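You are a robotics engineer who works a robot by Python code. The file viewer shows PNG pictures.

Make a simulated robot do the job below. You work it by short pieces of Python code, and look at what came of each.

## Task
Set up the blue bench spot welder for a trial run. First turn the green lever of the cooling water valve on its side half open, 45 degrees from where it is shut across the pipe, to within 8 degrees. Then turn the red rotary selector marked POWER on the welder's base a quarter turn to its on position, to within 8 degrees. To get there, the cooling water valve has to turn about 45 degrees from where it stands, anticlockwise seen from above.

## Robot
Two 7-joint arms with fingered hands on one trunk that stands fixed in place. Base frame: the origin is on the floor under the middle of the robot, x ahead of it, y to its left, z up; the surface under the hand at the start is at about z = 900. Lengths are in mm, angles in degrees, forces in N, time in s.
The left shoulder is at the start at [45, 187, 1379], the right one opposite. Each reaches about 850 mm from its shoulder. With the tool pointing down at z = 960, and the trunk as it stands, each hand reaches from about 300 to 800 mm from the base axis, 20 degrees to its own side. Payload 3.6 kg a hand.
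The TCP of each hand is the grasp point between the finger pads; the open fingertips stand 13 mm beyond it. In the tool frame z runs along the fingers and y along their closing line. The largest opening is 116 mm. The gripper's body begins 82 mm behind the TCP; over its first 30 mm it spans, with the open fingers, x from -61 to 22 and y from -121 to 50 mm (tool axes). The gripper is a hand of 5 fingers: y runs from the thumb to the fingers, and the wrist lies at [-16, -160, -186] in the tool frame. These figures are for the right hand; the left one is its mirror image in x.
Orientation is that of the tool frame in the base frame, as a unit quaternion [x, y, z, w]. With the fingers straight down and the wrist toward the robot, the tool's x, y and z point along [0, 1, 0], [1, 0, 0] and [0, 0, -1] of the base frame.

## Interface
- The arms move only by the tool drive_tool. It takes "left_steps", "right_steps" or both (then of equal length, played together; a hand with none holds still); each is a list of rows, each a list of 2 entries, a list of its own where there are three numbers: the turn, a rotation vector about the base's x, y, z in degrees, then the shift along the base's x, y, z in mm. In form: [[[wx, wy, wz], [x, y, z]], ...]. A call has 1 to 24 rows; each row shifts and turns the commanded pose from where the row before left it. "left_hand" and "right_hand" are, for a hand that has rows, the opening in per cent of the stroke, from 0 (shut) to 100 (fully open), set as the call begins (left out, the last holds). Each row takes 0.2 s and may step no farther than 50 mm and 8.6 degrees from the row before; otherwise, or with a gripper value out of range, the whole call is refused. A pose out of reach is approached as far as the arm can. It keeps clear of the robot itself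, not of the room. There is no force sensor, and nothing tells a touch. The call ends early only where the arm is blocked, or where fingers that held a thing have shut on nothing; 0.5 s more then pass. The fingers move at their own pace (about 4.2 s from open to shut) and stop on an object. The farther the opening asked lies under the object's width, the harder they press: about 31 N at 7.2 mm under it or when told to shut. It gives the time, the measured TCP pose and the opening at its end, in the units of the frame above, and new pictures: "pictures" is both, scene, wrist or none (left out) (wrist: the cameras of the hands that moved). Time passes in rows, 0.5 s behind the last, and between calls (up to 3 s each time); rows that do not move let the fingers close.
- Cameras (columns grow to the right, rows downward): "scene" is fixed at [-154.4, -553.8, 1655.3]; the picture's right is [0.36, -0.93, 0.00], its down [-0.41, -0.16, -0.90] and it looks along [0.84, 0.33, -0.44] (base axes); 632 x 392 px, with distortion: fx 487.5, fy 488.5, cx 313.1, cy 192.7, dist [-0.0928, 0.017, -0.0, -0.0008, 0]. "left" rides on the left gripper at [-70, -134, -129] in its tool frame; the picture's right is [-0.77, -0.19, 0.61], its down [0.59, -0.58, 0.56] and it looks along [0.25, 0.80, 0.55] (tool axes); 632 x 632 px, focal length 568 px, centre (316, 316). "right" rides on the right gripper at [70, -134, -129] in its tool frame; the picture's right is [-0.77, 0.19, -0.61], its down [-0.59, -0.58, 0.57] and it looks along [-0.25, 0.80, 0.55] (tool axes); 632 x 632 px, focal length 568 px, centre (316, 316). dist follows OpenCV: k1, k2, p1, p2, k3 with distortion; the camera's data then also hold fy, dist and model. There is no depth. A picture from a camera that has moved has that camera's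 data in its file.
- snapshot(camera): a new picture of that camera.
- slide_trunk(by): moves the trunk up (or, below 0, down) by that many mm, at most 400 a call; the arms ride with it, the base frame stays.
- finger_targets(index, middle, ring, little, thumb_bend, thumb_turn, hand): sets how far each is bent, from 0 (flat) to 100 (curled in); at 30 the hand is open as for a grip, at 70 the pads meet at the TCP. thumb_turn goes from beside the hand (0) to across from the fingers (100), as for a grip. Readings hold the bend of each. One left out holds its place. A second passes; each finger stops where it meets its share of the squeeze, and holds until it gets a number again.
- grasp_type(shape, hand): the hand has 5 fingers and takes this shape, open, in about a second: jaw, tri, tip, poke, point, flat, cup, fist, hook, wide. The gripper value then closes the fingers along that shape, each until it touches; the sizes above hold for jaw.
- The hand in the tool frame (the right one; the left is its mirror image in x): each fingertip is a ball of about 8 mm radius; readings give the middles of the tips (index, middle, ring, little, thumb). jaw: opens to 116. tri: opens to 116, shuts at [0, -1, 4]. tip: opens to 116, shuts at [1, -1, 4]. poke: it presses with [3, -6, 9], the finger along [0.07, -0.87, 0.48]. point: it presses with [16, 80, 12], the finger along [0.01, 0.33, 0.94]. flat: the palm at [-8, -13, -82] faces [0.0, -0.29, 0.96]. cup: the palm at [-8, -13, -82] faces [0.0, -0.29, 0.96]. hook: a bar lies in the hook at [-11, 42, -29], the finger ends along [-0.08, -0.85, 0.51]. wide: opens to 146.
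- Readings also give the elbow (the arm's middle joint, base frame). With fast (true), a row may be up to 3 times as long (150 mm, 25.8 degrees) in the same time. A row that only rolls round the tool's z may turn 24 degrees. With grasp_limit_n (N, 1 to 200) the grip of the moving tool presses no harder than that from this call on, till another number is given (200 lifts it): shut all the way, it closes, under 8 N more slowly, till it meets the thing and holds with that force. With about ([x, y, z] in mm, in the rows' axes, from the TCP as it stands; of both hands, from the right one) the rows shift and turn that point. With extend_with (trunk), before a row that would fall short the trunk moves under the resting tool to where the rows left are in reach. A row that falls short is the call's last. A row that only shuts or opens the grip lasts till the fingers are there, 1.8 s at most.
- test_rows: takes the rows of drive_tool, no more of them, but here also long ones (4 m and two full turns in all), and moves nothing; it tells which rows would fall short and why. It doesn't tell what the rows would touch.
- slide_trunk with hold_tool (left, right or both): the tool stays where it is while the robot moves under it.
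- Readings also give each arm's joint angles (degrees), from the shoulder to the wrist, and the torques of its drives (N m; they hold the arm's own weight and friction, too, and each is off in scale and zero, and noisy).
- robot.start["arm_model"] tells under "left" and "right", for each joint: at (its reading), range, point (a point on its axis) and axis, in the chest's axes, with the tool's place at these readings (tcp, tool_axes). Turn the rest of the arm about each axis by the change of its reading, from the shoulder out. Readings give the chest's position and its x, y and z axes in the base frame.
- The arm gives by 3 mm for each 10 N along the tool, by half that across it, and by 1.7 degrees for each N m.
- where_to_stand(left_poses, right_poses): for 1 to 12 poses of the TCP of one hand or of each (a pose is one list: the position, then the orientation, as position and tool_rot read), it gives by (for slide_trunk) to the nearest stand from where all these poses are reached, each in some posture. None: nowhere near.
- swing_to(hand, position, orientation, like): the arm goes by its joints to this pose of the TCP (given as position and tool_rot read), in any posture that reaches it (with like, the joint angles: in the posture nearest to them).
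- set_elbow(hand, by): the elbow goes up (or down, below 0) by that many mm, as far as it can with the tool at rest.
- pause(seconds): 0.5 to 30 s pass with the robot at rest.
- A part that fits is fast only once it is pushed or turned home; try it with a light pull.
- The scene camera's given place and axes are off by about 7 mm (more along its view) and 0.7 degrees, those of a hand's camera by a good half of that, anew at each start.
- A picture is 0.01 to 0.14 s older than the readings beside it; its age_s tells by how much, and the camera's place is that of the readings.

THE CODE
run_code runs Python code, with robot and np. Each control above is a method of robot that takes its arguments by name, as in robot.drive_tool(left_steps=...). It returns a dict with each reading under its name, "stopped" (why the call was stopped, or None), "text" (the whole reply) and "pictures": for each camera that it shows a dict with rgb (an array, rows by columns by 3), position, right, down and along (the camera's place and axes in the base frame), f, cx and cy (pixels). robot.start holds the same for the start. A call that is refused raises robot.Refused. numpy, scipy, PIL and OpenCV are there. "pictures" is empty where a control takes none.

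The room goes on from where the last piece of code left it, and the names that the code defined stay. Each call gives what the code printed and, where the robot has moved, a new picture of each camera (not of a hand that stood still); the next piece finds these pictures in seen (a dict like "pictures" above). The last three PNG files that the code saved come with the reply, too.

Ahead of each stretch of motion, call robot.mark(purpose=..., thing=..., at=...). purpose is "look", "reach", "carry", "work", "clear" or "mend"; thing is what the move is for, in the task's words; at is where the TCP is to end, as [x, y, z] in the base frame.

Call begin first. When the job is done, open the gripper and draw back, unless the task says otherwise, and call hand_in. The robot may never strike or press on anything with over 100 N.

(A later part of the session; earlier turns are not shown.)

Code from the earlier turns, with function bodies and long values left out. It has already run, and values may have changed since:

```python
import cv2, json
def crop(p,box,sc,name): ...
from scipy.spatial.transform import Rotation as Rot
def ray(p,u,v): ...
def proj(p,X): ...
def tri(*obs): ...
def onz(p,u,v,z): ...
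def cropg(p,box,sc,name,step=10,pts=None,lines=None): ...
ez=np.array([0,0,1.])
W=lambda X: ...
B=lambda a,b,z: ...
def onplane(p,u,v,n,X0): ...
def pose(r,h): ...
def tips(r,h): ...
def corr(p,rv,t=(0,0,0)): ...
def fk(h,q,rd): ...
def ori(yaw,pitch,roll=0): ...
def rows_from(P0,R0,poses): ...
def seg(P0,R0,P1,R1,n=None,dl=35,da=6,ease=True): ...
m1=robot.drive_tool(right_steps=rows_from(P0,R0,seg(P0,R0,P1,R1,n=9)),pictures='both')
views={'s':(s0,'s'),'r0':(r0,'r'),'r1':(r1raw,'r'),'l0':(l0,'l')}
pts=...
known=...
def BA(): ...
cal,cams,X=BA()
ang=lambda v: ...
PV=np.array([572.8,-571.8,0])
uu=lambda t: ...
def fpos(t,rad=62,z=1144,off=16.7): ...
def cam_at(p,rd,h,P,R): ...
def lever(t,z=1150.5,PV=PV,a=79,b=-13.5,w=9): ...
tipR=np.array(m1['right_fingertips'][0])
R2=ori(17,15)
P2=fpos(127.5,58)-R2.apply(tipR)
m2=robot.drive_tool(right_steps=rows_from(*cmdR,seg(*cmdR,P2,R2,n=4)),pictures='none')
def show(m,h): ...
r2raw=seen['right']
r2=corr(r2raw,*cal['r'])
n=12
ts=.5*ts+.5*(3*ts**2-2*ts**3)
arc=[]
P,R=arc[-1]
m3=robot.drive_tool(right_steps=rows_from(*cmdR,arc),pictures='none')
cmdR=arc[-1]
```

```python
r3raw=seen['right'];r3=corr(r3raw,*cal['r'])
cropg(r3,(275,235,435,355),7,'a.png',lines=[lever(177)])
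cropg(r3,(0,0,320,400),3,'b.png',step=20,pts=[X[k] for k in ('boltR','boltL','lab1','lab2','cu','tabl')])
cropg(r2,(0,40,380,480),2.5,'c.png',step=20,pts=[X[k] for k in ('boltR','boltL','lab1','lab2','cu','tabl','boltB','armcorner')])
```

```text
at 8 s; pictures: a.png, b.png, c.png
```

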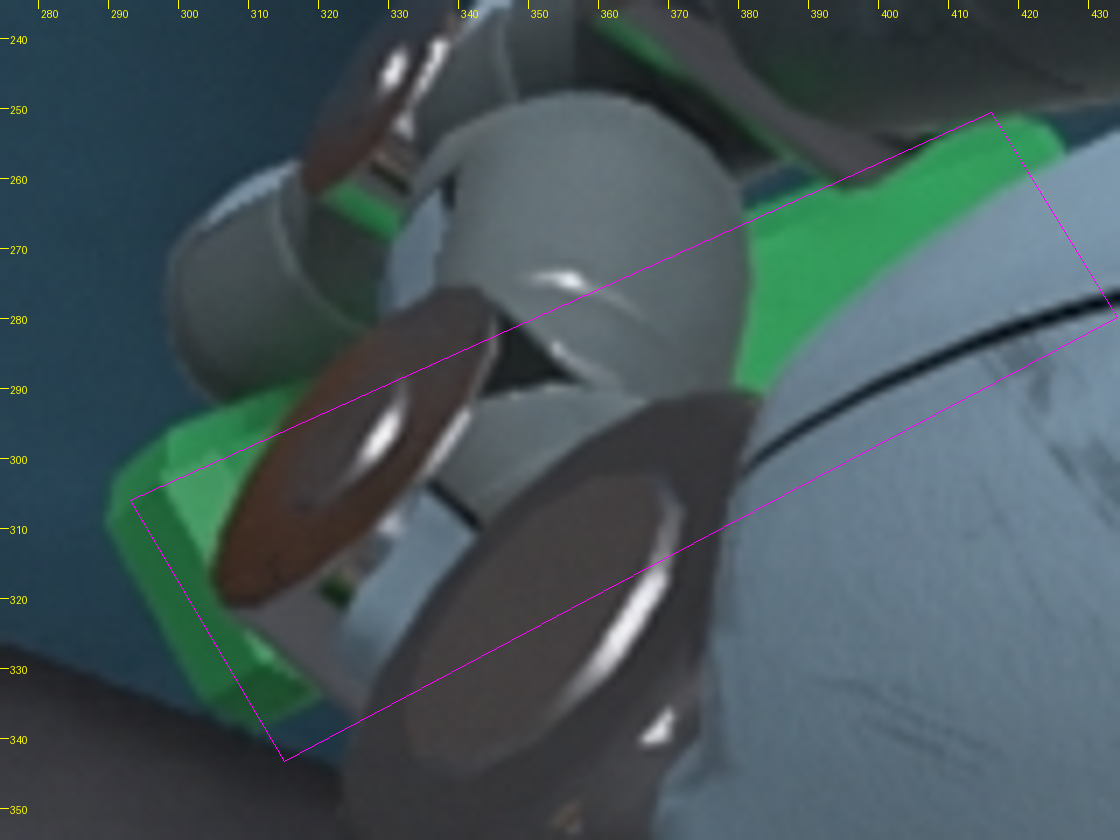

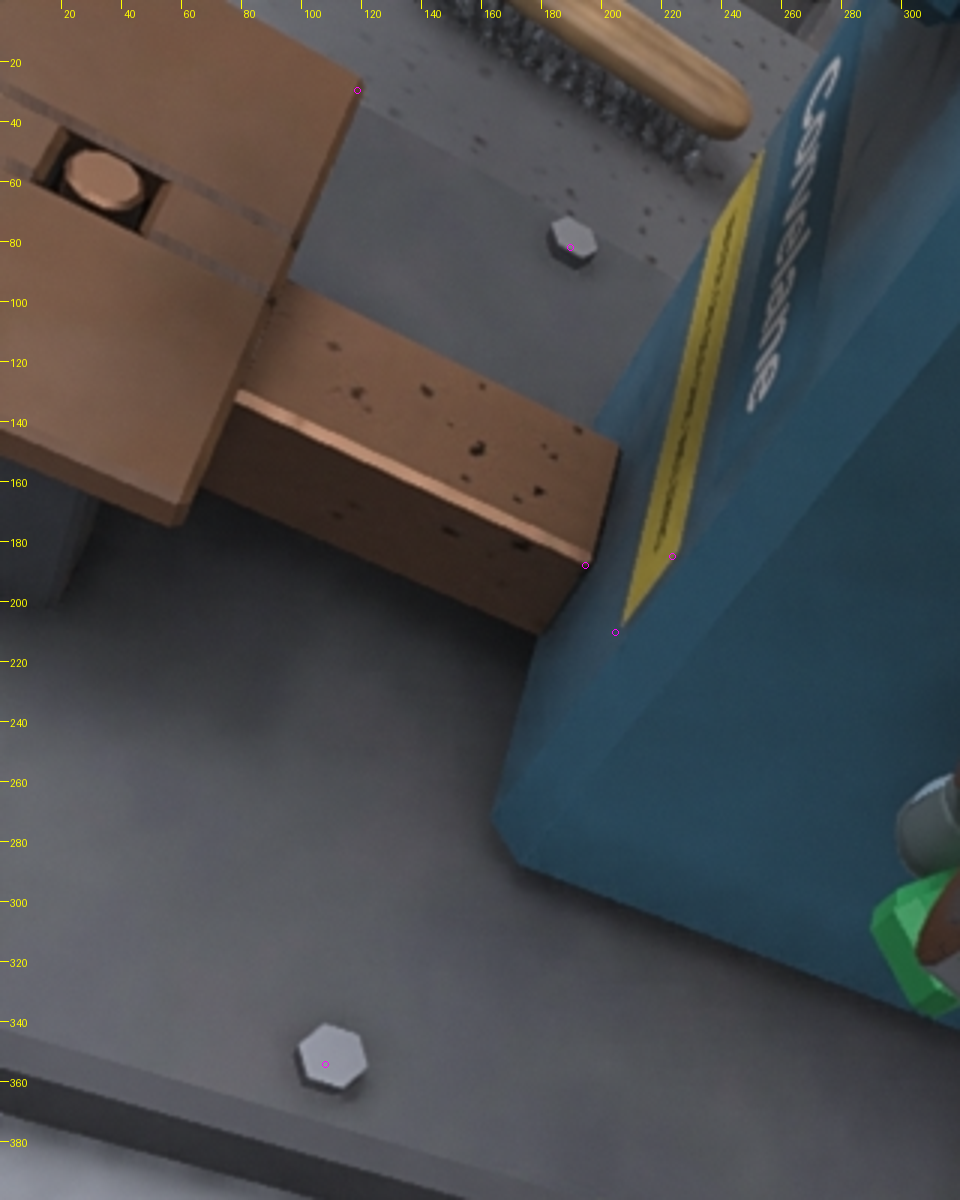

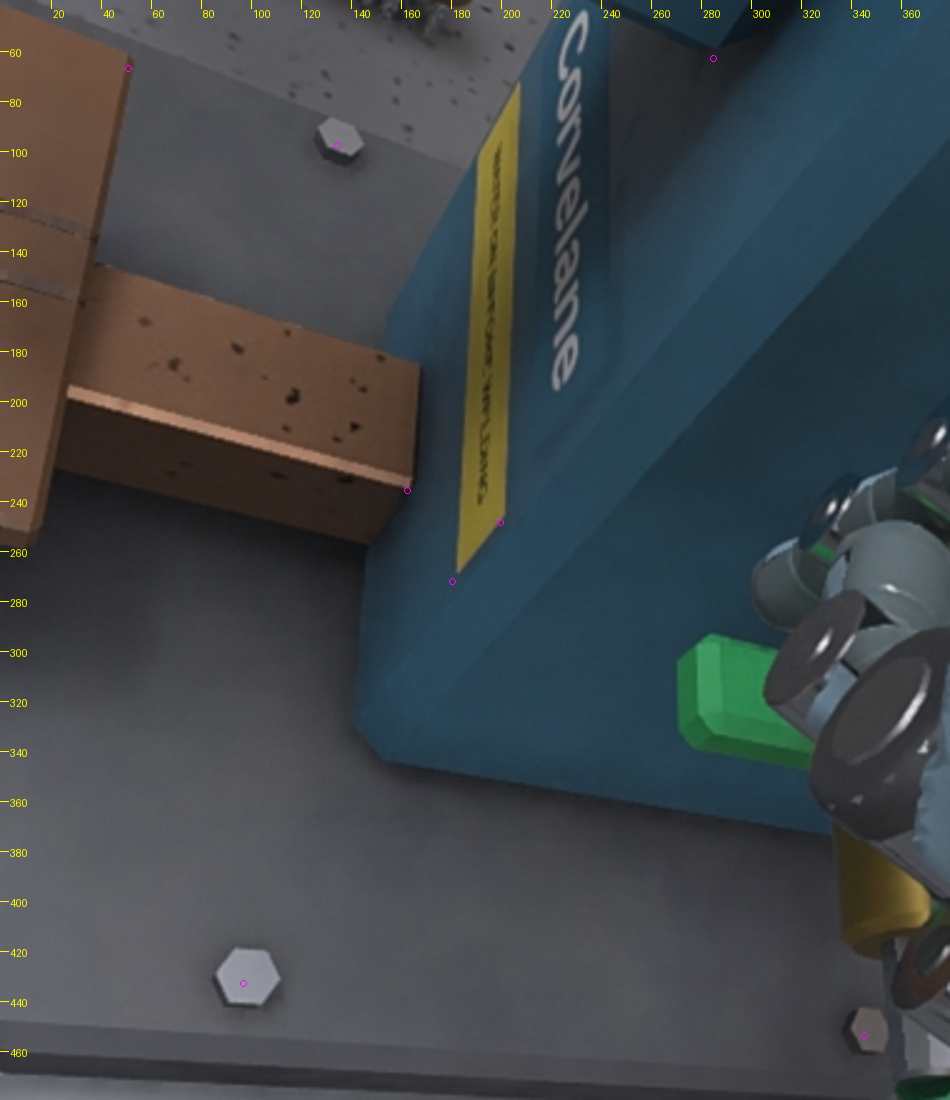

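```python
views['r2']=(r2raw,'r');views['r3']=(r3raw,'r')
add={'lev_nl':[('r2',278,297.5)],'lev_nr':[('r2',285,333)],'lev_nlb':[('r2',270.3,304.3)],'lev_nrb':[('r2',277,339)],
'boltR':[('r2',98.3,429.7),('r3',110.5,351.5)],'boltB':[('r2',347.3,451)],'boltL':[('r2',135.7,94),('r3',191.2,78.5)],
'lab1':[('r2',182.5,269),('r3',207,208)],'lab2':[('r2',201.7,245),('r3',225.7,182)],'armcorner':[('r2',286.5,59)],'cu':[('r2',164.3,232.5),('r3',196.3,185.5)],'tabl':[('r2',51,62.5),('r3',119.5,26)]}
for k in add: pts[k]+=add[k]
pts['spot1']=[('r1',97.5,248.7),('r2',116.6,197.8),('r3',158.7,148.8),('r0',59,428)]
pts['spot2']=[('r1',120.5,258.2),('r2',141.5,210),('r3',179,163.2)]
pts['elec']=[('s',324.8,318.9),('r3',34,59)]
cal,cams,X=BA()
for c in cal: print(c,np.degrees(cal[c][0]).round(2).tolist(),cal[c][1])
for n in X: print(n,X[n],W(X[n]))
zt=X['lev_nr'][2];c=cams['r3']
print('start dir',ang(onz(cams['r1'],237.7,389.5,zt)-onz(cams['r1'],370,402.5,zt)),ang(onz(cams['r1'],237,354.5,zt)-onz(cams['r1'],335,369.5,zt)))
print('now edge',ang(onz(c,298.5,295.7,zt)-onz(c,417,250.8,zt)),ang(onz(c,298.5,295.7,zt)-onz(c,385,263,zt)))
for k,(u,v) in {'lev_nl':(297.3,302),'lev_nlb':(289.5,309),'lev_nrb':(312,338.5)}.items():
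    Y=onz(c,u,v,X[k][2]);print(k,Y,(ang(Y-PV)-ang(X[k]-PV))%360,np.linalg.norm((Y-PV)[:2]),np.linalg.norm((X[k]-PV)[:2]))
```

```text
cost 15.738295072527388 max 1.9478735834942427
s [-0.33, 0.34, -0.15] [2.1 4.1 3.8]
r [-0.25, -0.32, -0.06] [1.9 0.2 0.7]
l [0.11, 0.05, -0.07] [ 1.3 -4.  -0.6]
lev_nl [ 522.3 -511.4 1151.3] [ 134.6 -139.5 1151.3]
lev_nr [ 513.4 -524.  1151.2] [ 137.7 -154.6 1151.2]
lev_nlb [ 521.5 -511.4 1145.6] [ 134.2 -140.1 1145.6]
lev_nrb [ 513.  -524.  1145.1] [ 137.4 -154.9 1145.1]
lev_fl [ 586.4 -574.6 1154.8] [ 224.6 -136.5 1154.8]
lev_fr [ 576.4 -585.  1154.5] [ 225.3 -150.9 1154.5]
boltR [ 504.4 -501.5  947.3] [ 115.1 -145.7  947.3]
boltB [ 641.4 -640.8  952.3] [ 310.5 -142.2  952.3]
boltL [ 716.7 -290.   946.6] [107.8 153.9 946.6]
cyl [ 526.2 -318.1 1362.6] [  -2.8   -3.6 1362.6]
bodyend [ 556.1 -585.1 1106.1] [ 211.3 -165.7 1106.1]
pipeend [ 537.4 -605.6 1104.3] [ 213.4 -193.4 1104.3]
lab1 [ 573.7 -459.3 1037.3] [ 132.2  -66.4 1037.3]
lab2 [ 573.2 -459.5 1067.9] [ 132.   -66.8 1067.9]
armcorner [ 590.  -432.7 1179.2] [ 124.2  -36.3 1179.2]
cu [ 607.8 -423.6  999. ] [129.8 -17.1 999. ]
coltop [ 572.1 -476.8 1259. ] [ 143.8  -79.5 1259. ]
tabl [ 609.1 -296.2 1022.2] [  38.3   71.6 1022.2]
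spot1 [ 594.7 -388.2 1000.8] [  95.1   -2.2 1000.8]
spot2 [ 604.5 -402.8  999.9] [112.5  -5.1 999.9]
elec [ 533.1 -317.8 1019.2] [   1.6    1.6 1019.2]
start dir 135.06061701131176 133.96775510591868
now edge 175.01016130175148 174.9764021755366
lev_nl [ 495.9 -558.2 1151.3] 40.10465002578846 78.04794168016835 78.74543007982471
lev_nlb [ 495.1 -558.6 1145.6] 40.01130852130106 78.79242361975099 79.1918933872412
lev_nrb [ 497.2 -574.1 1145.1] 40.44839863017512 75.58642109562813 76.53747755097282
at 8 s; pictures: none, as the robot has not moved
```

```python
R=cmdR[1]
arc2=[(fpos(t,58)-R.apply(tipR),R) for t in (182.9,185.2)]
robot.mark(purpose='work',thing='green lever of the cooling water valve',at=arc2[-1][0].round().tolist())
m4=robot.drive_tool(right_steps=rows_from(*cmdR,arc2),pictures='wrist')
cmdR=arc2[-1]
show(m4,'right')
r4raw=m4['pictures']['right'];r4=corr(r4raw,*cal['r'])
cropg(r4,(275,235,435,355),7,'a.png',lines=[lever(179.7,1151.2)])
```

```text
None 9.2 {'position': [455.0, -603.5, 1170.0], 'tool_rot': [0.522, 0.844, -0.106, -0.068], 'gripper_width': 107.9, 'shape': 'point', 'bend': [24.0, 100.0, 100.0, 100.0, 100.0, 88.0], 'fingertips': [[16.4, 74.9, 4.7], [-9.9, -27.1, -53.3], [-24.6, -31.2, -60.7], [-37.7, -32.2, -66.6], [18.0, 30.3, -37.7]], 'joint angles': [35.0, 76.0, 1.0, 43.5, 87.7, -88.8, -58.9], 'joint torques': [9.12, 12.74, 6.15, 2.16, -0.47, 0.88, 0.09], 'elbow': [151.9, -478.1, 1328.7], "joints allow a turn about the tool's z of": [120.0, 0.0]}
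tip [ 511.5 -556.9 1146.8]
at 9 s; pictures: scene, right, a.png
```

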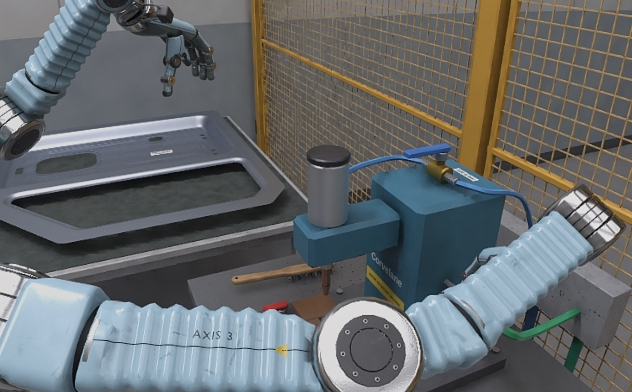

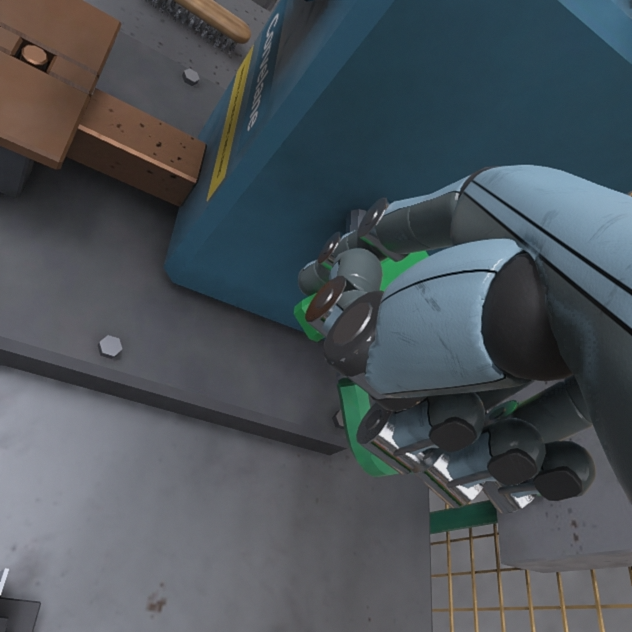

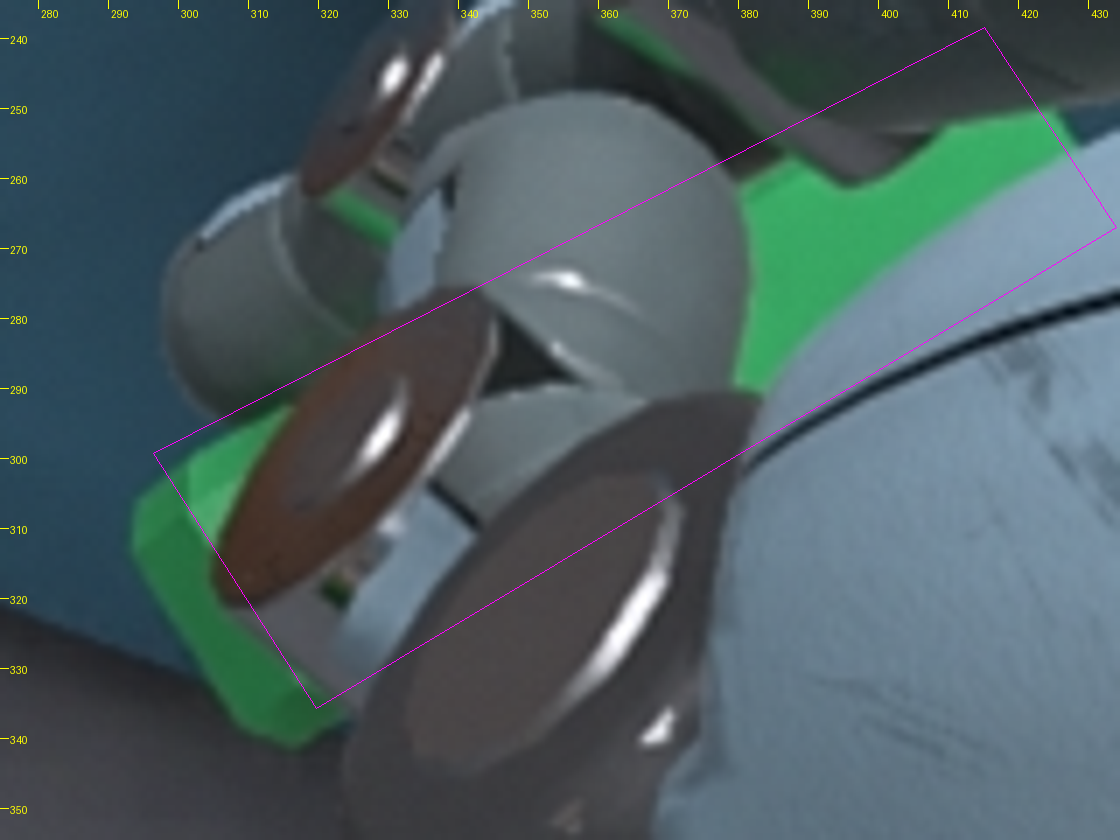

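```python
print('now edge',ang(onz(r4,301.5,299.7,zt)-onz(r4,386,257.3,zt)))
a=np.radians(-45.4);e1=np.array([np.cos(a),np.sin(a),0]);e2=np.array([-np.sin(a),np.cos(a),0]);O=np.array([533,-318,0.])
s=cams['s']
for k in ('boltR','boltL','boltB','tabl'): print(k,W(X[k]))
print('hub foot',W(onz(s,281,313,942)),'label',W(onz(s,257.5,323.5,942)),'FL',W(onz(s,247,316,942)))
for z in (960,965,970,975): print('red',W(onz(s,264.5,309,z)),W(onz(s,285.5,302.5,z)),onz(s,281,304,z))
SEL=onz(s,281,304,968)
from matplotlib.path import Path
```

```text
now edge 179.14033536636452
boltR [ 110.5 -149.2  947.3]
boltL [109.  150.5 946.6]
boltB [ 305.9 -149.5  952.3]
tabl [  37.9   69.5 1022.2]
hub foot [-42.  135.3 942. ] label [-99.8 122.9 942. ] FL [-113.5  154.6  942. ]
red [-77.2 141.3 960. ] [-27.8 144.1 960. ] [ 607.8 -190.   960. ]
red [-78.9 135.5 965. ] [-29.9 138.3 965. ] [ 602.3 -192.6  965. ]
red [-80.6 129.8 970. ] [-31.9 132.5 970. ] [ 596.8 -195.2  970. ]
red [-82.3 124.  975. ] [-34.  126.8 975. ] [ 591.3 -197.9  975. ]
Traceback (most recent call last):
  File "code19", line 9, in <module>
    from matplotlib.path import Path
ModuleNotFoundError: No module named 'matplotlib'
at 9 s; pictures: none, as the robot has not moved
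```

```python
SEL=B(-42,128,972)
poly=np.array([(295,270),(330,225),(380,190),(520,160),(640,185),(640,520),(440,520),(350,440),(320,360),(295,320)],np.float32)
def vis(q,Y):
    u=proj(q,Y)
    return min(min(-cv2.pointPolygonTest(poly,(float(a),float(b)),True),a,b,632-a,632-b) for a,b in u)
out=[]
for yaw in (0,10,20,26):
  for pitch in (0,8,15):
    R=ori(yaw,pitch)
    for x in range(360,561,25):
      for y in range(-560,-399,20):
        for z in range(1200,1351,30):
            T=np.array([x,y,z],float)
            if W(T)[1]>-115: continue
            q=cam_at(cams['r1'],m1,'right',T-R.apply(tipR),R)
            out.append((min(vis(q,[SEL,SEL-45*e1]),vis(q,[PV+79*uu(180)+1150*ez,PV+20*uu(180)+1150*ez])),yaw,pitch,x,y,z))
out.sort(reverse=True)
for o in out[:12]: print(o)
print([o for o in out if o[5]<=1260][:8])
```

```text
(47.84557054472833, 26, 8, 435, -420, 1350)
(45.05617202009269, 26, 15, 460, -420, 1350)
(np.float64(43.742505893660905), 26, 8, 435, -400, 1350)
(41.739918251778015, 26, 8, 435, -440, 1350)
(40.78700381009692, 26, 0, 385, -400, 1350)
(38.16388632118771, 26, 15, 460, -440, 1350)
(np.float64(36.69023422426761), 26, 8, 460, -420, 1320)
(35.936040783904126, 26, 0, 385, -420, 1350)
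(35.56887473961426, 26, 0, 410, -400, 1320)
(np.float64(34.93841647772541), 26, 0, 410, -420, 1350)
(np.float64(34.32388199567271), 26, 15, 485, -440, 1320)
(33.42402906393986, 20, 8, 435, -400, 1350)
[(np.float64(15.787898818663507), 26, 8, 485, -440, 1260), (15.775665848927261, 26, 0, 460, -420, 1260), (11.8446044921875, 26, 0, 435, -400, 1260), (np.float64(7.297582165239703), 26, 15, 510, -460, 1260), (np.float64(6.30330175027882), 26, 0, 460, -440, 1260), (np.float64(4.483080050736646), 26, 8, 485, -460, 1260), (0.21978109919421948, 26, 15, 485, -440, 1260), (-3.3700275412497525, 26, 8, 460, -420, 1260)]
at 9 s; pictures: none, as the robot has not moved
```

```python
def bez(cp,R0,R1,tip,n,k=.6):
    cp=np.array(cp,float);w=(R1*R0.inv()).as_rotvec();out=[]
    ts=np.arange(1,n+1)/n;ts=(1-k)*ts+k*(3*ts**2-2*ts**3)
    def ev(t):
        c=cp.copy()
        while len(c)>1: c=c[:-1]*(1-t)+c[1:]*t
        return c[0]
    g=np.linspace(0,1,200);C=np.array([ev(t) for t in g]);L=np.r_[0,np.cumsum(np.linalg.norm(np.diff(C,axis=0),axis=1))]
    for t in ts:
        R=Rot.from_rotvec(w*t)*R0;out.append((ev(np.interp(t*L[-1],L,g))-R.apply(tip),R))
    return out
p0=cmdR[0]+cmdR[1].apply(tipR)
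path=bez([p0,p0+[0,35,15],[500,-490,1230],[450,-440,1335]],cmdR[1],ori(26,10),tipR,8)
rows=rows_from(*cmdR,path)
print(robot.test_rows(right_steps=rows)['text'],[round(np.linalg.norm(r_[1])) for r_ in rows])
robot.mark(purpose='clear',thing='green lever of the cooling water valve',at=path[-1][0].round().tolist())
m5=robot.drive_tool(right_steps=rows,pictures='none');cmdR=path[-1]
show(m5,'right')
```

```text
every row is in reach
right fingertips at the last pose, as now bent (base frame): [[447.0, -441.0, 1335.0], [377.0, -504.0, 1411.0], [381.0, -518.0, 1417.0], [386.0, -530.0, 1424.0], [412.0, -455.0, 1384.0]] [18, 27, 34, 37, 37, 34, 28, 18]
None 11.3 {'position': [386.6, -488.2, 1353.5], 'tool_rot': [0.53, 0.843, -0.078, -0.046], 'gripper_width': 107.9, 'shape': 'point', 'bend': [23.0, 100.0, 100.0, 100.0, 100.0, 88.0], 'fingertips': [[15.4, 77.6, 5.0], [-9.9, -27.1, -53.3], [-24.6, -31.2, -60.7], [-37.7, -32.2, -66.6], [18.0, 30.3, -37.7]], 'joint angles': [10.2, 89.7, 32.7, 83.2, 102.8, -97.3, -23.8], 'joint torques': [7.32, 10.76, 8.51, 0.39, 0.37, 1.08, 0.05], 'elbow': [64.9, -503.5, 1377.8], "joints allow a turn about the tool's z of": [140.0, -30.0]}
tip [ 447.9 -441.7 1334.5]
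at 11 s; pictures: scene, right
```

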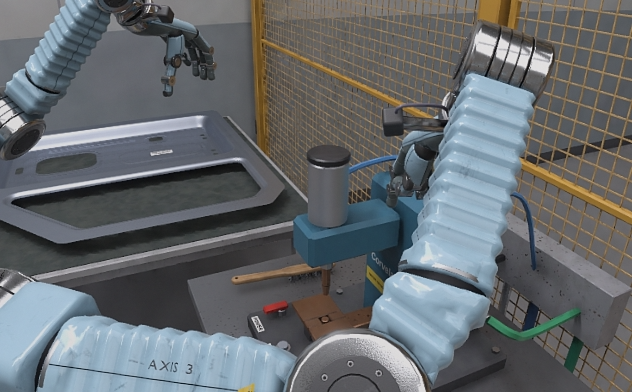

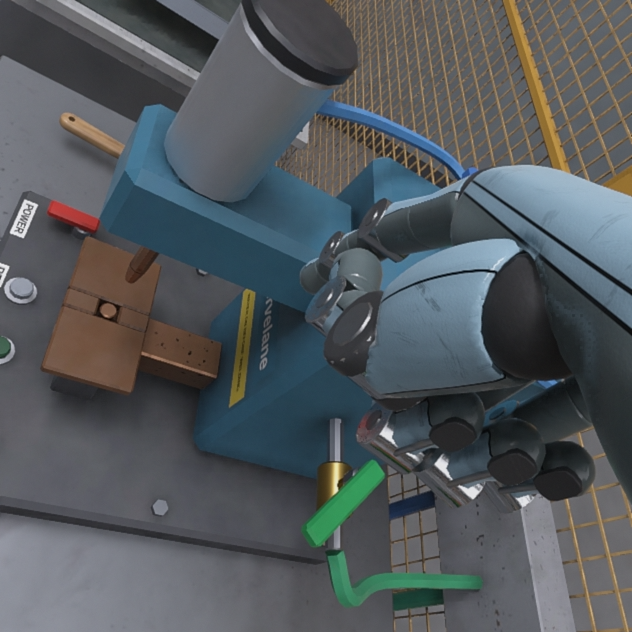

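```python
r5raw=seen['right'];s5raw=seen['scene'];r5=corr(r5raw,*cal['r'])
cropg(r5,(285,410,405,570),6,'a.png',lines=[lever(179.7,1151.2)])
cropg(r5,(0,180,120,260),9,'b.png')
cropg(r5,(0,220,260,530),3.5,'c.png',step=20)
```

```text
at 11 s; pictures: a.png, b.png, c.png
```

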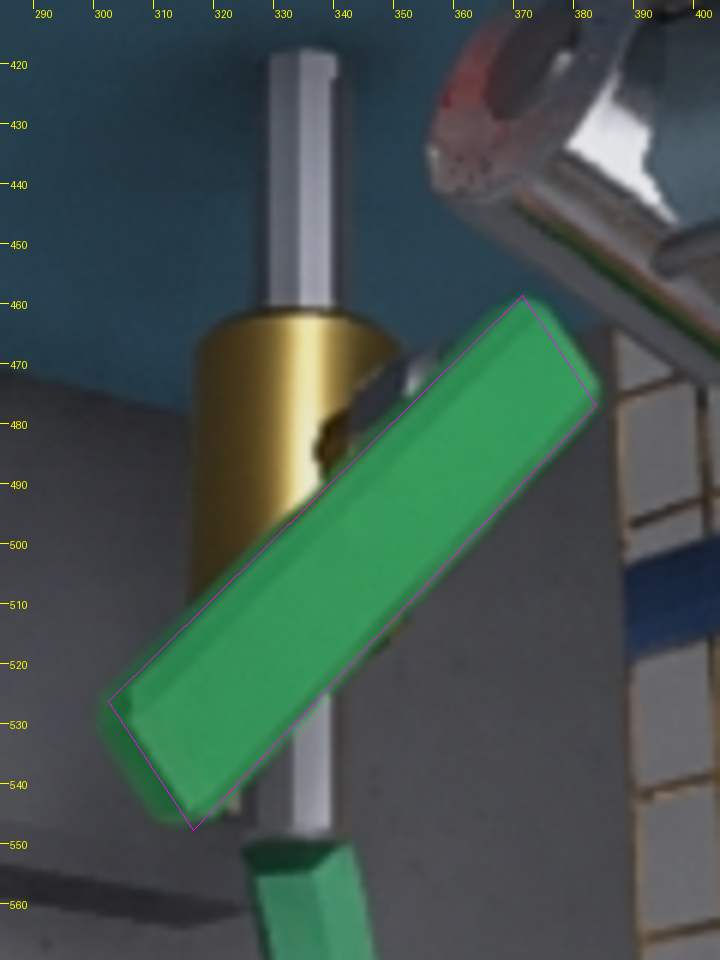

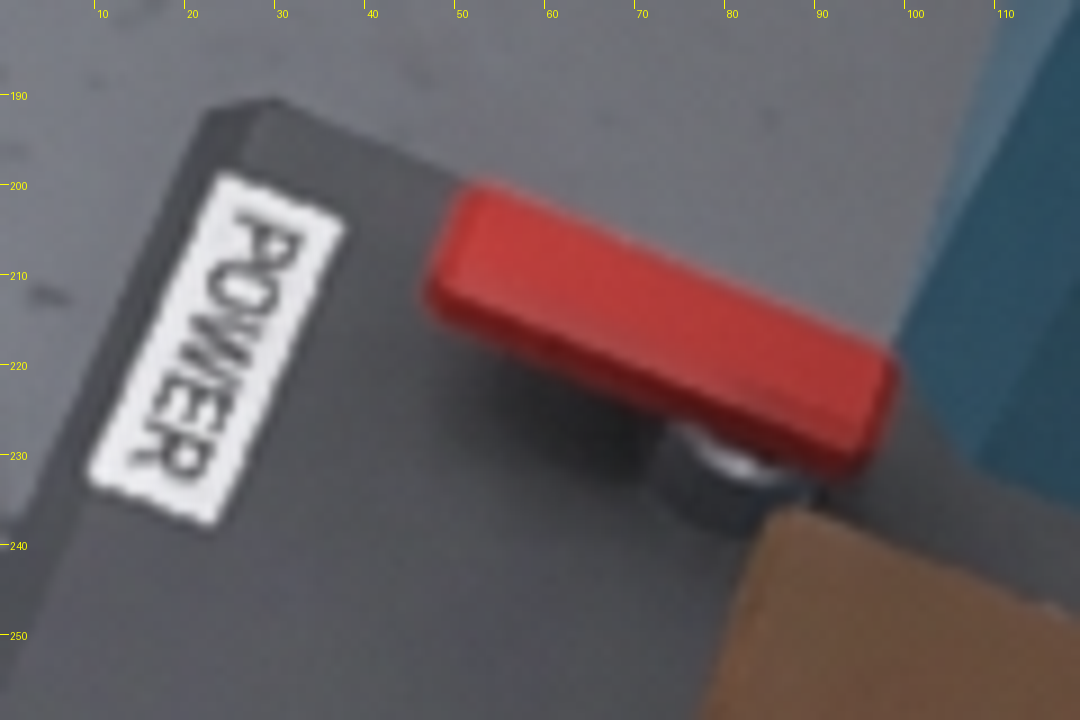

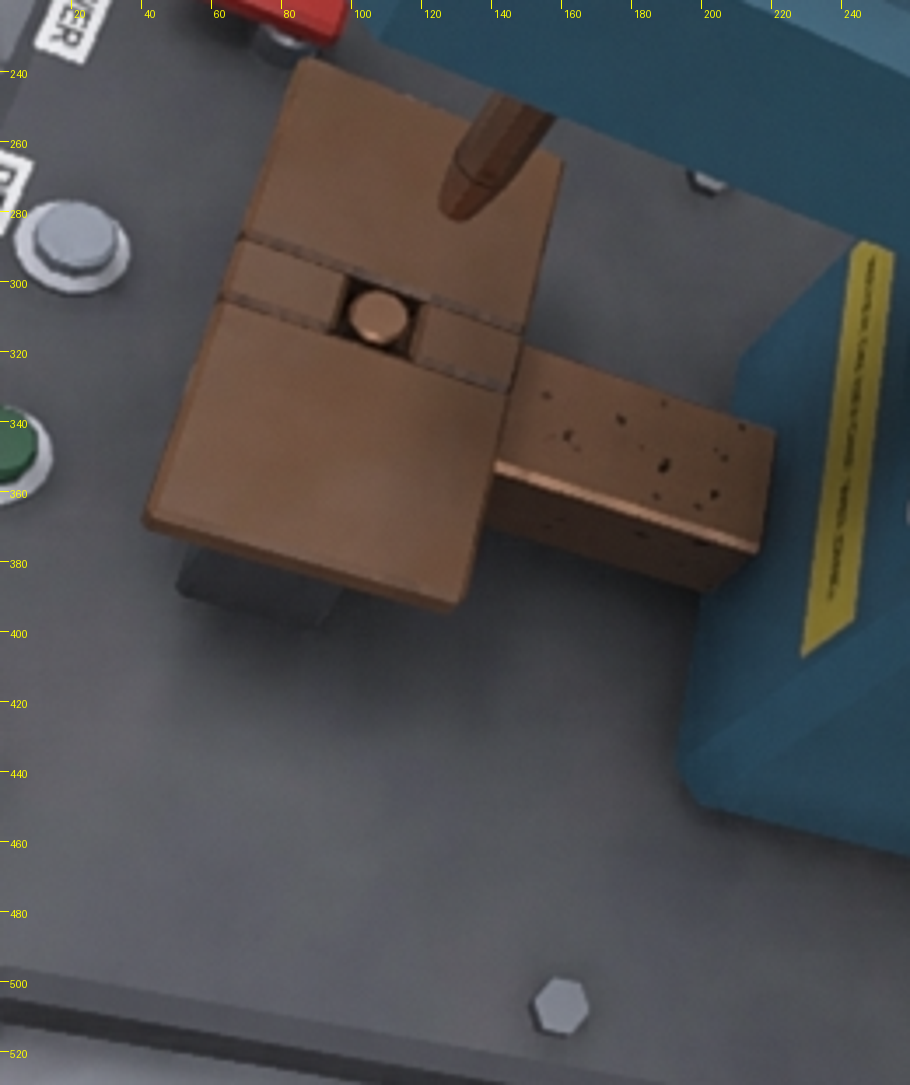

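```python
views['r5']=(r5raw,'r')
add={'boltR':[('r5',159.8,507)],'lab1':[('r5',228.5,407.3)],'lab2':[('r5',243.6,396.5)],'cu':[('r5',216.5,375.5)],'tabl':[('r5',160.3,265.5)],'spot1':[('r5',189.2,352.6)],'spot2':[('r5',203.6,360.8)],'elec':[('r5',107.8,309.8)],'pipeend':[('r5',333.5,550.5)]}
for k in add: pts[k]+=add[k]
pts['pw1']=[('s',250.4,316.9),('r5',23.8,198.4)]
pts['pw2']=[('s',256.8,315.1),('r5',38.1,204.3)]
pts['pw3']=[('s',264.3,330),('r5',23.3,238)]
pts['pw4']=[('s',257.9,332.2),('r5',8.8,232.8)]
pts['lamp']=[('s',282.2,344),('r5',21.3,286.3)]
pts['tabfl']=[('s',291.5,302.3),('r5',86,235.3)]
pts['tabfr']=[('s',322.5,351.3),('r5',41,366.5)]
pts['selglint']=[('s',280.5,310.7),('r5',80.5,230.7)]
pts['sel_nl']=[('s',263.3,306.3),('r5',52,199.5)]
pts['sel_nr']=[('s',265.5,312),('r5',47.5,211)]
pts['sel_fl']=[('s',285,300),('r5',99,218.7)]
pts['sel_fr']=[('s',287.3,304.8),('r5',95,229)]
cal,cams,X=BA()
for c in cal: print(c,np.degrees(cal[c][0]).round(2).tolist(),cal[c][1])
for n in list(X)[6:]: print(n,X[n],W(X[n]))
c=cams['r5']
print('lever',ang(onz(c,318.5,545.5,1151)-onz(c,384,476.5,1151)),'pipe',ang(onz(c,335,419,1104)-onz(c,333.5,550,1104)))
```

```text
cost 21.455048443396045 max 2.084103998237803
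s [-0.39, 0.41, -0.11] [1.  3.5 2.5]
r [-0.25, -0.35, -0.06] [2.2 0.5 0.9]
l [0.11, 0.05, -0.07] [ 1.3 -4.  -0.6]
boltR [ 504.8 -501.5  945.6] [ 110.9 -148.9  945.6]
boltB [ 643.7 -641.9  948.7] [ 308.3 -148.6  948.7]
boltL [ 718.5 -288.6  944.3] [109.4 152.7 944.3]
cyl [ 526.6 -318.  1362.4] [  -4.5   -4.6 1362.4]
bodyend [ 557.4 -585.7 1104.1] [ 207.7 -170.6 1104.1]
pipeend [ 538.7 -606.7 1102.1] [ 209.5 -198.7 1102.1]
lab1 [ 574.4 -459.1 1035.9] [ 129.6  -69.6 1035.9]
lab2 [ 574.  -459.3 1066.7] [ 129.4  -70.  1066.7]
armcorner [ 590.6 -432.6 1178.6] [ 122.   -39.5 1178.6]
cu [ 608.9 -423.2  997.2] [128.2 -19.8 997.2]
coltop [ 572.7 -476.8 1258.6] [ 141.   -83.3 1258.6]
tabl [ 611.1 -294.3 1019.4] [  37.9   72.3 1019.4]
spot1 [ 595.6 -387.6  999.3] [ 93.5  -4.3 999.3]
spot2 [ 605.8 -402.1  997.8] [111.1  -7.2 997.8]
elec [ 533.4 -317.3 1018. ] [  -0.2    0.8 1018. ]
pw1 [ 566.2 -135.2  938.2] [-106.9  152.   938.2]
pw2 [ 577.7 -145.3  937. ] [-91.6 153.1 937. ]
pw3 [ 540.7 -181.5  937.6] [-91.8 101.4 937.6]
pw4 [ 530.4 -171.2  937. ] [-106.3  101.3  937. ]
lamp [ 504.4 -239.5  951.1] [-76.   34.8 951.1]
tabfl [ 559.9 -235.5 1014.4] [ -39.9   77.1 1014.4]
tabfr [ 452.3 -342.2 1016.8] [ -39.4  -74.4 1016.8]
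selglint [ 597.7 -195.6  948.7] [-41.8 132.  948.7]
sel_nl [ 577.3 -161.5  968. ] [-80.3 141.5 968. ]
sel_nr [ 568.5 -170.6  962.1] [-80.1 128.8 962.1]
sel_fl [ 615.2 -196.4  966.3] [-28.9 143.9 966.3]
sel_fr [ 604.9 -206.3  964. ] [-29.1 129.6 964. ]
lever 179.67486756463484 pipe 44.89970251420007
at 11 s; pictures: none, as the robot has not moved
```

```python
tipL=np.array([-16,77.4,4.5])
PS=B(-40,134,0);print(PS)
def spos(t,rad=32,z=958,off=15.2): return PS+rad*uu(t)+off*uu(t-90)+z*ez
PL0,RL0=pose(m5,'left')
for yaw,pitch in [(-25,15),(-10,15),(-40,15)]:
    RL=ori(yaw,pitch)
    ps=[(Y-RL.apply(tipL),RL) for Y in (spos(122,z=1015),spos(122),spos(160),spos(200),spos(230))]
    print(yaw,robot.test_rows(left_steps=rows_from(PL0,RL0,ps))['text'],[P+R.apply([16,-160,-186]) for P,R in ps])
```

```text
[ 600.3 -195.4    0. ]
-25 every row is in reach
left fingertips at the last pose, as now bent (base frame): [[561.0, -199.0, 961.0], [569.0, -182.0, 961.0], [578.0, -166.0, 966.0], [589.0, -154.0, 985.0], [448.0, -136.0, 996.0]] [array([ 446.6,  -55.2, 1260.5]), array([ 446.6,  -55.2, 1203.5]), array([ 425.8,  -65.1, 1203.5]), array([ 415.4,  -87. , 1203.5]), array([ 418.5, -105.1, 1203.5])]
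-10 every row is in reach
left fingertips at the last pose, as now bent (base frame): [[558.0, -201.0, 961.0], [561.0, -182.0, 961.0], [566.0, -165.0, 966.0], [574.0, -150.0, 985.0], [433.0, -170.0, 996.0]] [array([ 424.5,  -97.5, 1260.5]), array([ 424.5,  -97.5, 1203.5]), array([ 403.7, -107.4, 1203.5]), array([ 393.3, -129.3, 1203.5]), array([ 396.4, -147.4, 1203.5])]
-40 every row is in reach
left fingertips at the last pose, as now bent (base frame): [[564.0, -197.0, 961.0], [576.0, -183.0, 961.0], [589.0, -170.0, 966.0], [603.0, -161.0, 985.0], [471.0, -108.0, 996.0]] [array([ 478.9,  -20. , 1260.5]), array([ 478.9,  -20. , 1203.5]), array([ 458.1,  -30. , 1203.5]), array([ 447.7,  -51.9, 1203.5]), array([ 450.8,  -70. , 1203.5])]
at 11 s; pictures: scene
```

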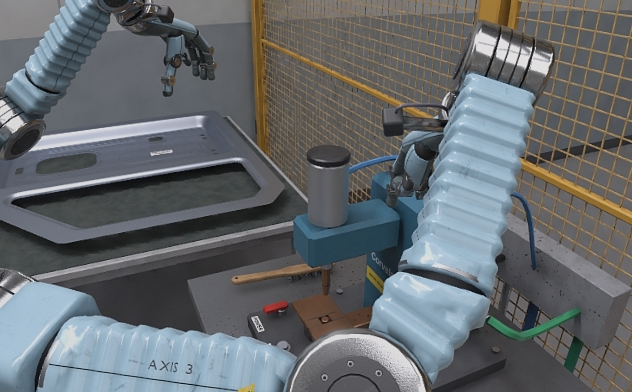

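```python
RL=ori(-20,15)
robot.mark(purpose='reach',thing='red rotary selector marked POWER',at=(spos(124)-RL.apply(tipL)).round().tolist())
g=robot.grasp_type(shape='point',hand='left')
PL0,RL0=pose(g,'left')
PL1=spos(120,z=1015)-RL.apply(tipL)
path=seg(PL0,RL0,PL1,RL,n=13)
m6=robot.drive_tool(left_steps=rows_from(PL0,RL0,path),pictures='none');cmdL=path[-1]
show(m6,'left');print(cmdL[0],spos(120,z=1015),m6['right_position'],m6['chest position'])
```

```text
None 16.1 {'position': [533.7, -121.9, 1039.1], 'tool_rot': [0.811, 0.57, -0.075, -0.107], 'gripper_width': 0.0, 'shape': 'point', 'bend': [23.0, 100.0, 100.0, 100.0, 100.0, 88.0], 'fingertips': [[-15.9, 78.5, 3.5], [9.2, -26.5, -54.5], [25.6, -32.0, -60.5], [38.3, -32.9, -65.9], [-17.5, 29.4, -37.2]], 'joint angles': [55.4, 9.4, -47.4, 83.3, 25.8, -83.2, 43.3], 'joint torques': [16.54, 3.27, 7.71, 2.31, -0.76, 0.44, 0.17], 'elbow': [300.8, 180.8, 1193.7], "joints allow a turn about the tool's z of": [70.0, -50.0]}
tip [ 598.8 -162.2 1015.4]
[ 533.8 -119.9 1039.4] [ 597.5 -160.1 1015. ] [387.1, -488.3, 1353.6] [4.8, 1.1, 1361.1]
at 16 s; pictures: scene, left
```

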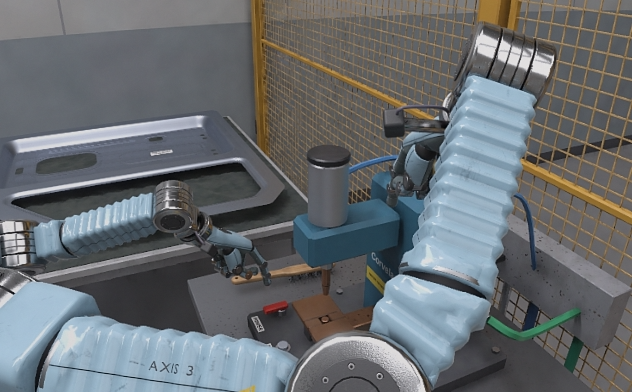

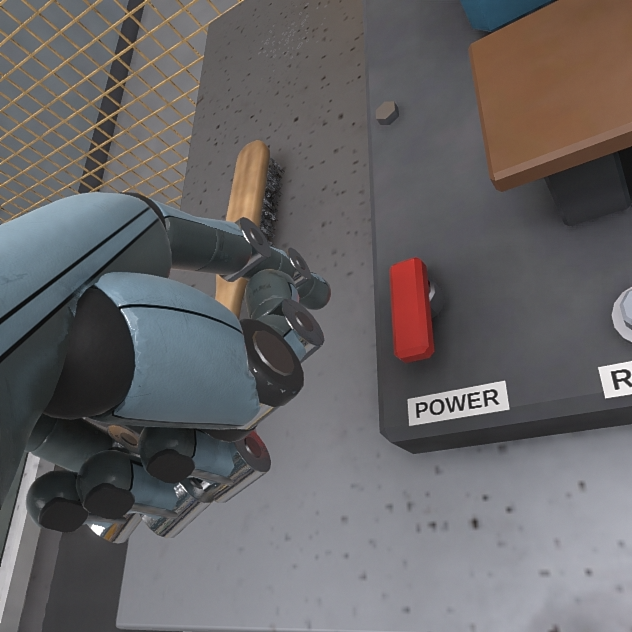

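```python
l6raw=seen['left'];s6raw=seen['scene'];l6=corr(l6raw,*cal['l'])
cropg(l6,(370,245,470,375),8,'a.png',pts=[X[k] for k in ('sel_nl','sel_nr','sel_fl','sel_fr')])
cropg(l6,(360,20,632,460),2.4,'b.png',step=20,pts=[X[k] for k in ('pw1','pw2','pw3','pw4','tabl','tabfl','boltL')])
cropg(l6,(395,370,525,440),8,'c.png')
```

```text
at 16 s; pictures: a.png, b.png, c.png
```

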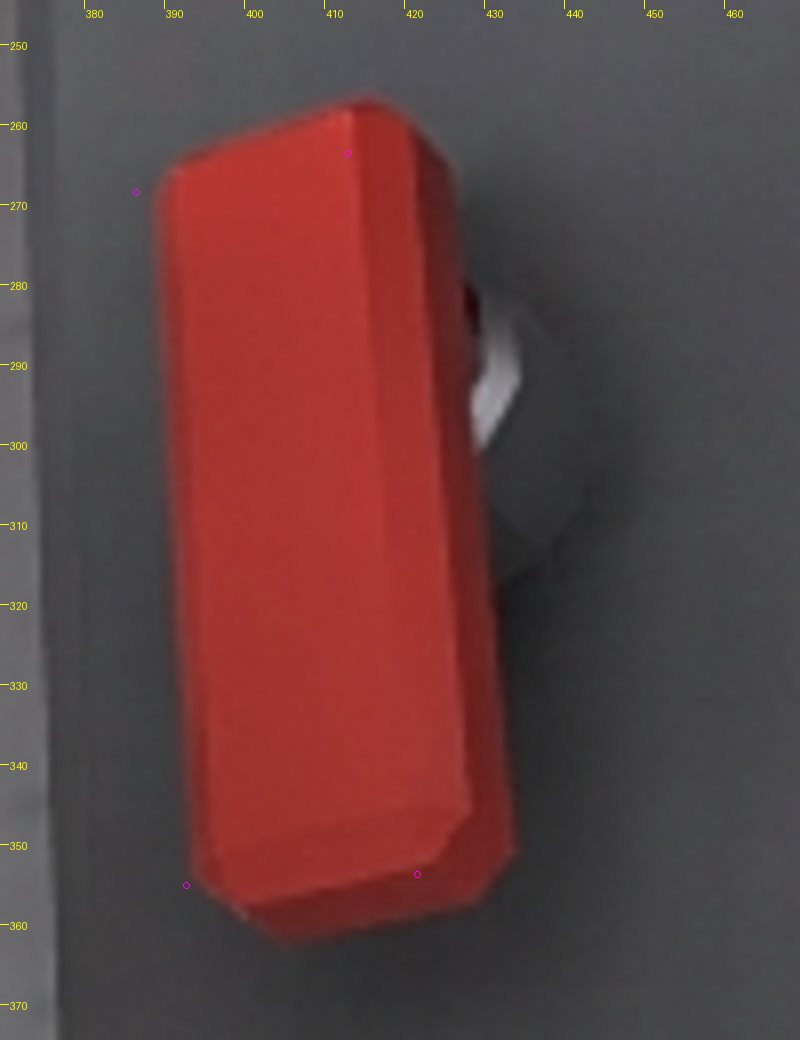

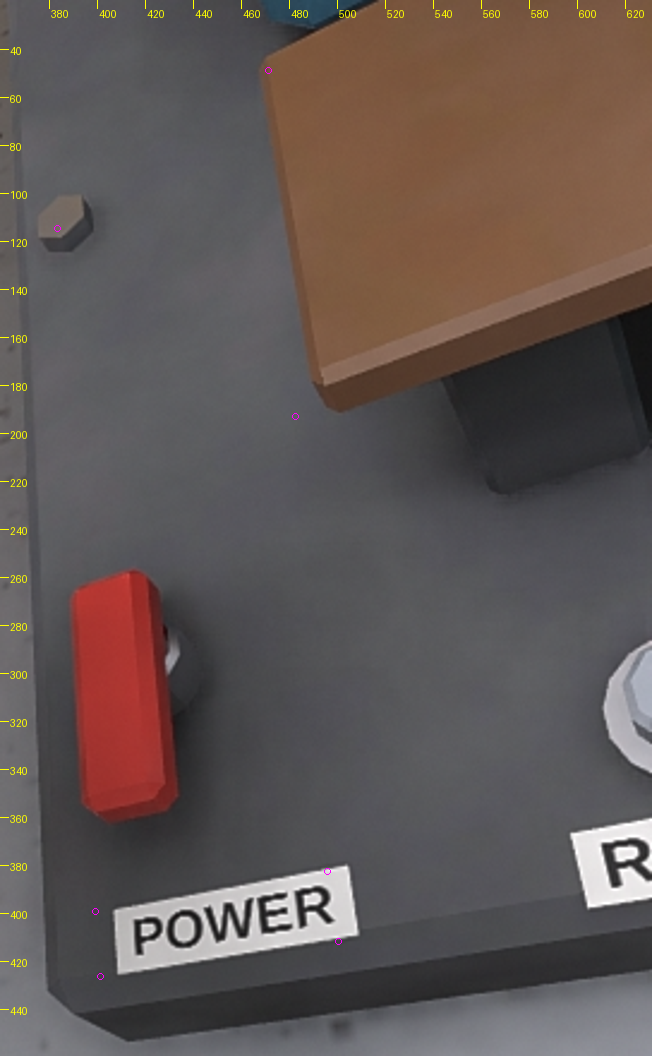

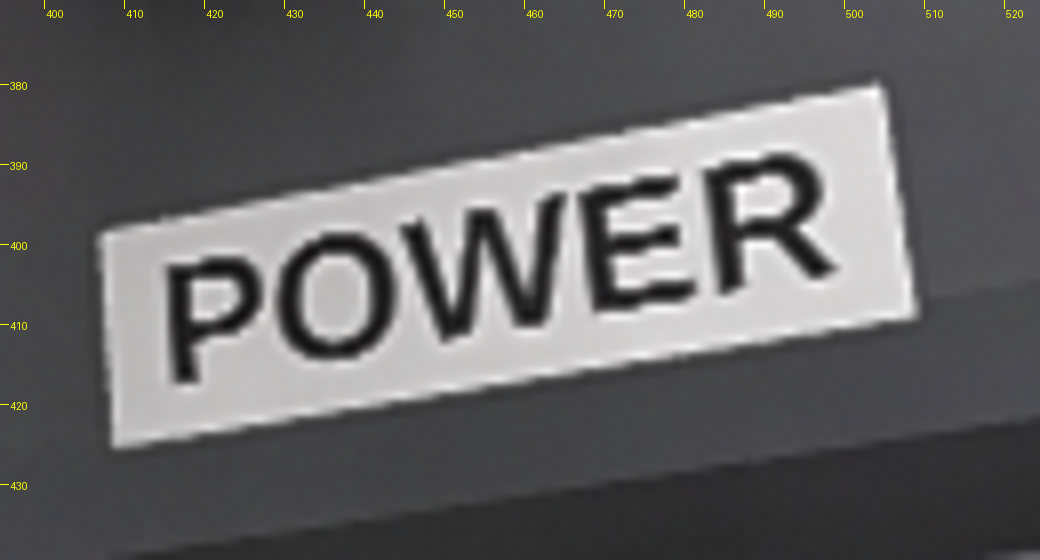

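```python
views['l6']=(l6raw,'l')
add={'pw1':[('l6',408.5,425.5)],'pw2':[('l6',406.7,398.6)],'pw3':[('l6',504.7,379.8)],'pw4':[('l6',509.3,409)],'boltL':[('l6',385.5,109.5)],'tabl':[('l6',469.5,44.5)],'tabfl':[('l6',490.5,176)],
'sel_nl':[('l6',395,353)],'sel_nr':[('l6',426,349)],'sel_fl':[('l6',390.5,266)],'sel_fr':[('l6',420,259)]}
for k in add: pts[k]+=add[k]
P,R=pose(m6,'left');known.append(('l6',P+R.apply(tipL),315,292.5))
cal,cams,X=BA()
for c in cal: print(c,np.degrees(cal[c][0]).round(2).tolist(),cal[c][1])
for n in list(X)[20:]: print(n,X[n],W(X[n]))
c=cams['l6']
zs=X['sel_nr'][2]
for u,v in [(428.3,345.7),(421,259.5),(423,352),(399.5,357.7),(393.5,352.5),(389,269)]: print(W(onz(c,u,v,zs)))
print('dir',ang(onz(c,428.3,345.7,zs)-onz(c,421,259.5,zs)))
print('bottom',W(onplane(c,433.8,351,e2,onz(c,428.3,345.7,zs))))
cropg(corr(s6raw,*cal['s']),(230,250,310,340),10,'a.png',pts=[P+R.apply(tipL)])
```

```text
cost 29.7710587174955 max 1.994054882603028
s [-0.46, 0.38, -0.08] [1.4 2.6 2.2]
r [-0.22, -0.5, -0.21] [2.7 0.5 0.3]
l [0.4, -0.38, 0.5] [ 3.5 -1.9  2.1]
elec [ 531.7 -317.5 1018.7] [  -1.3   -0.6 1018.7]
pw1 [ 561.7 -137.3  941.7] [-108.5  147.4  941.7]
pw2 [ 572.8 -147.1  940.2] [-93.7 148.3 940.2]
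pw3 [ 536.9 -182.9  940.5] [-93.5  97.6 940.5]
pw4 [ 526.7 -172.9  940.3] [-107.7   97.4  940.3]
lamp [ 501.5 -240.4  953.5] [-77.3  32.1 953.5]
tabfl [ 554.7 -238.1 1020.6] [ -41.6   71.6 1020.6]
tabfr [ 450.5 -342.6 1018.3] [ -40.4  -76.1 1018.3]
selglint [ 593.9 -196.7  951.5] [-43.6 128.5 951.5]
sel_nl [ 575.1 -162.   969.7] [-81.5 139.5 969.7]
sel_nr [ 565.1 -172.3  965.8] [-81.2 125.2 965.8]
sel_fl [ 611.5 -197.3  968.2] [-30.9 140.6 968.2]
sel_fr [ 599.4 -208.1  967.5] [-31.6 124.4 967.5]
[-79.7 124.1 965.8]
[-31.2 124.4 965.8]
[-82.3 126.9 965.8]
[-82.5 139.2 965.8]
[-79.1 142.2 965.8]
[-30.9 142.6 965.8]
dir 134.99745344441334
bottom [-79.9 124.1 959.4]
at 16 s; pictures: a.png
```

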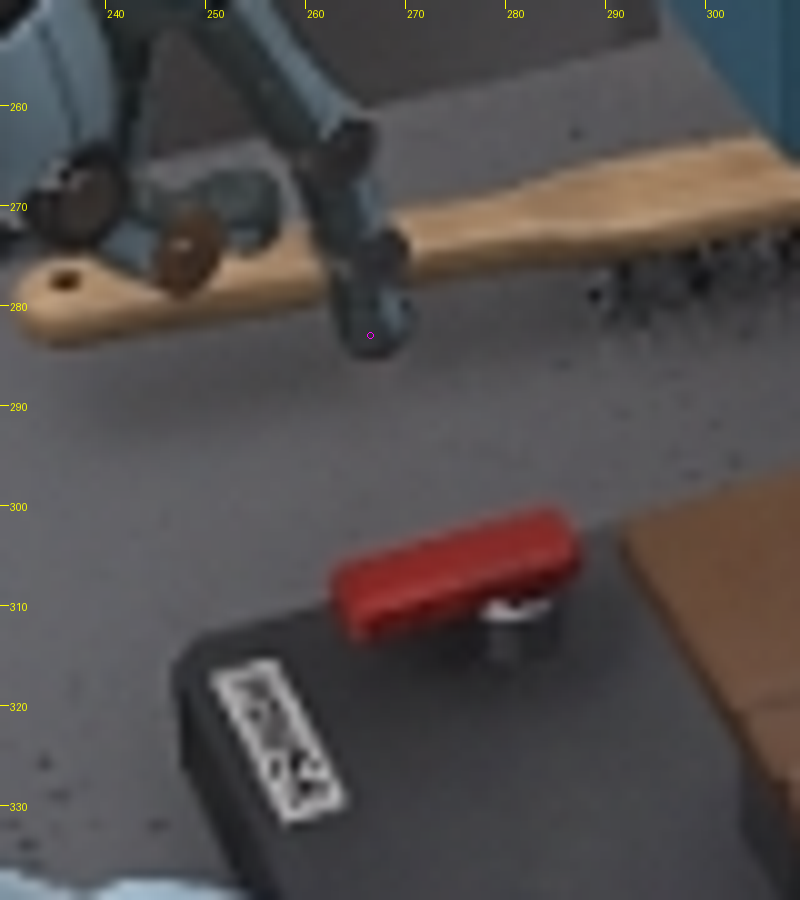

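```python
PS=B(-42.3,133.3,0)
def spos(t,rad=31,z=959,off=16.7): return PS+rad*uu(t)+off*uu(t-90)+z*ez
def sel(t,z=965.8): return lever(t,z,PS,40,-14)
Pa=spos(134.7,off=22)-RL.apply(tipL)
robot.mark(purpose='reach',thing='red rotary selector marked POWER',at=Pa.round().tolist())
path=seg(*cmdL,Pa,RL,n=4)
m7=robot.drive_tool(left_steps=rows_from(*cmdL,path),pictures='wrist');cmdL=path[-1]
show(m7,'left');print(spos(134.7,off=22))
l7=corr(m7['pictures']['left'],*cal['l'])
cropg(l7,(270,180,450,360),5,'a.png',lines=[sel(134.7)])
if m7['stopped'] is None and np.linalg.norm(np.array(m7['left_position'])-Pa)<4:
    robot.mark(purpose='work',thing='red rotary selector marked POWER',at=(spos(228)-RL.apply(tipL)).round().tolist())
    path=[(Y-RL.apply(tipL),RL) for Y in (spos(134.7,off=18),spos(140.5),spos(148))]
    m8=robot.drive_tool(left_steps=rows_from(*cmdL,path),pictures='wrist');cmdL=path[-1]
    show(m8,'left');print(spos(148))
    l8=corr(m8['pictures']['left'],*cal['l'])
    cropg(l8,(270,180,450,360),5,'b.png',lines=[sel(134.7)])
```

```text
None 17.5 {'position': [528.6, -117.2, 984.0], 'tool_rot': [0.811, 0.57, -0.075, -0.106], 'gripper_width': 0.0, 'shape': 'point', 'bend': [23.0, 100.0, 100.0, 100.0, 100.0, 88.0], 'fingertips': [[-15.9, 78.5, 3.5], [9.2, -26.5, -54.5], [25.6, -32.0, -60.5], [38.3, -32.9, -65.9], [-17.5, 29.4, -37.2]], 'joint angles': [50.3, 9.1, -50.3, 80.5, 22.1, -76.7, 43.4], 'joint torques': [16.78, 2.19, 7.01, 2.55, -0.75, 0.36, 0.25], 'elbow': [280.7, 182.8, 1172.8], "joints allow a turn about the tool's z of": [60.0, -50.0]}
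tip [ 593.7 -157.6  960.4]
[ 592.  -156.8  959. ]
None 18.5 {'position': [518.0, -121.4, 982.8], 'tool_rot': [0.81, 0.573, -0.074, -0.105], 'gripper_width': 0.0, 'shape': 'point', 'bend': [22.0, 100.0, 100.0, 100.0, 100.0, 88.0], 'fingertips': [[-14.7, 78.7, 2.4], [9.2, -26.5, -54.5], [25.6, -32.0, -60.5], [38.3, -32.9, -65.9], [-17.5, 29.4, -37.2]], 'joint angles': [49.6, 8.5, -51.0, 82.2, 20.8, -78.1, 45.0], 'joint torques': [16.89, -1.35, 6.1, 3.09, 0.17, 0.57, 0.07], 'elbow': [283.5, 178.8, 1167.0], "joints allow a turn about the tool's z of": [70.0, -50.0]}
tip [ 584.3 -160.4  960.4]
[ 580.8 -163.7  959. ]
at 18 s; pictures: scene, left, a.png, b.png
```

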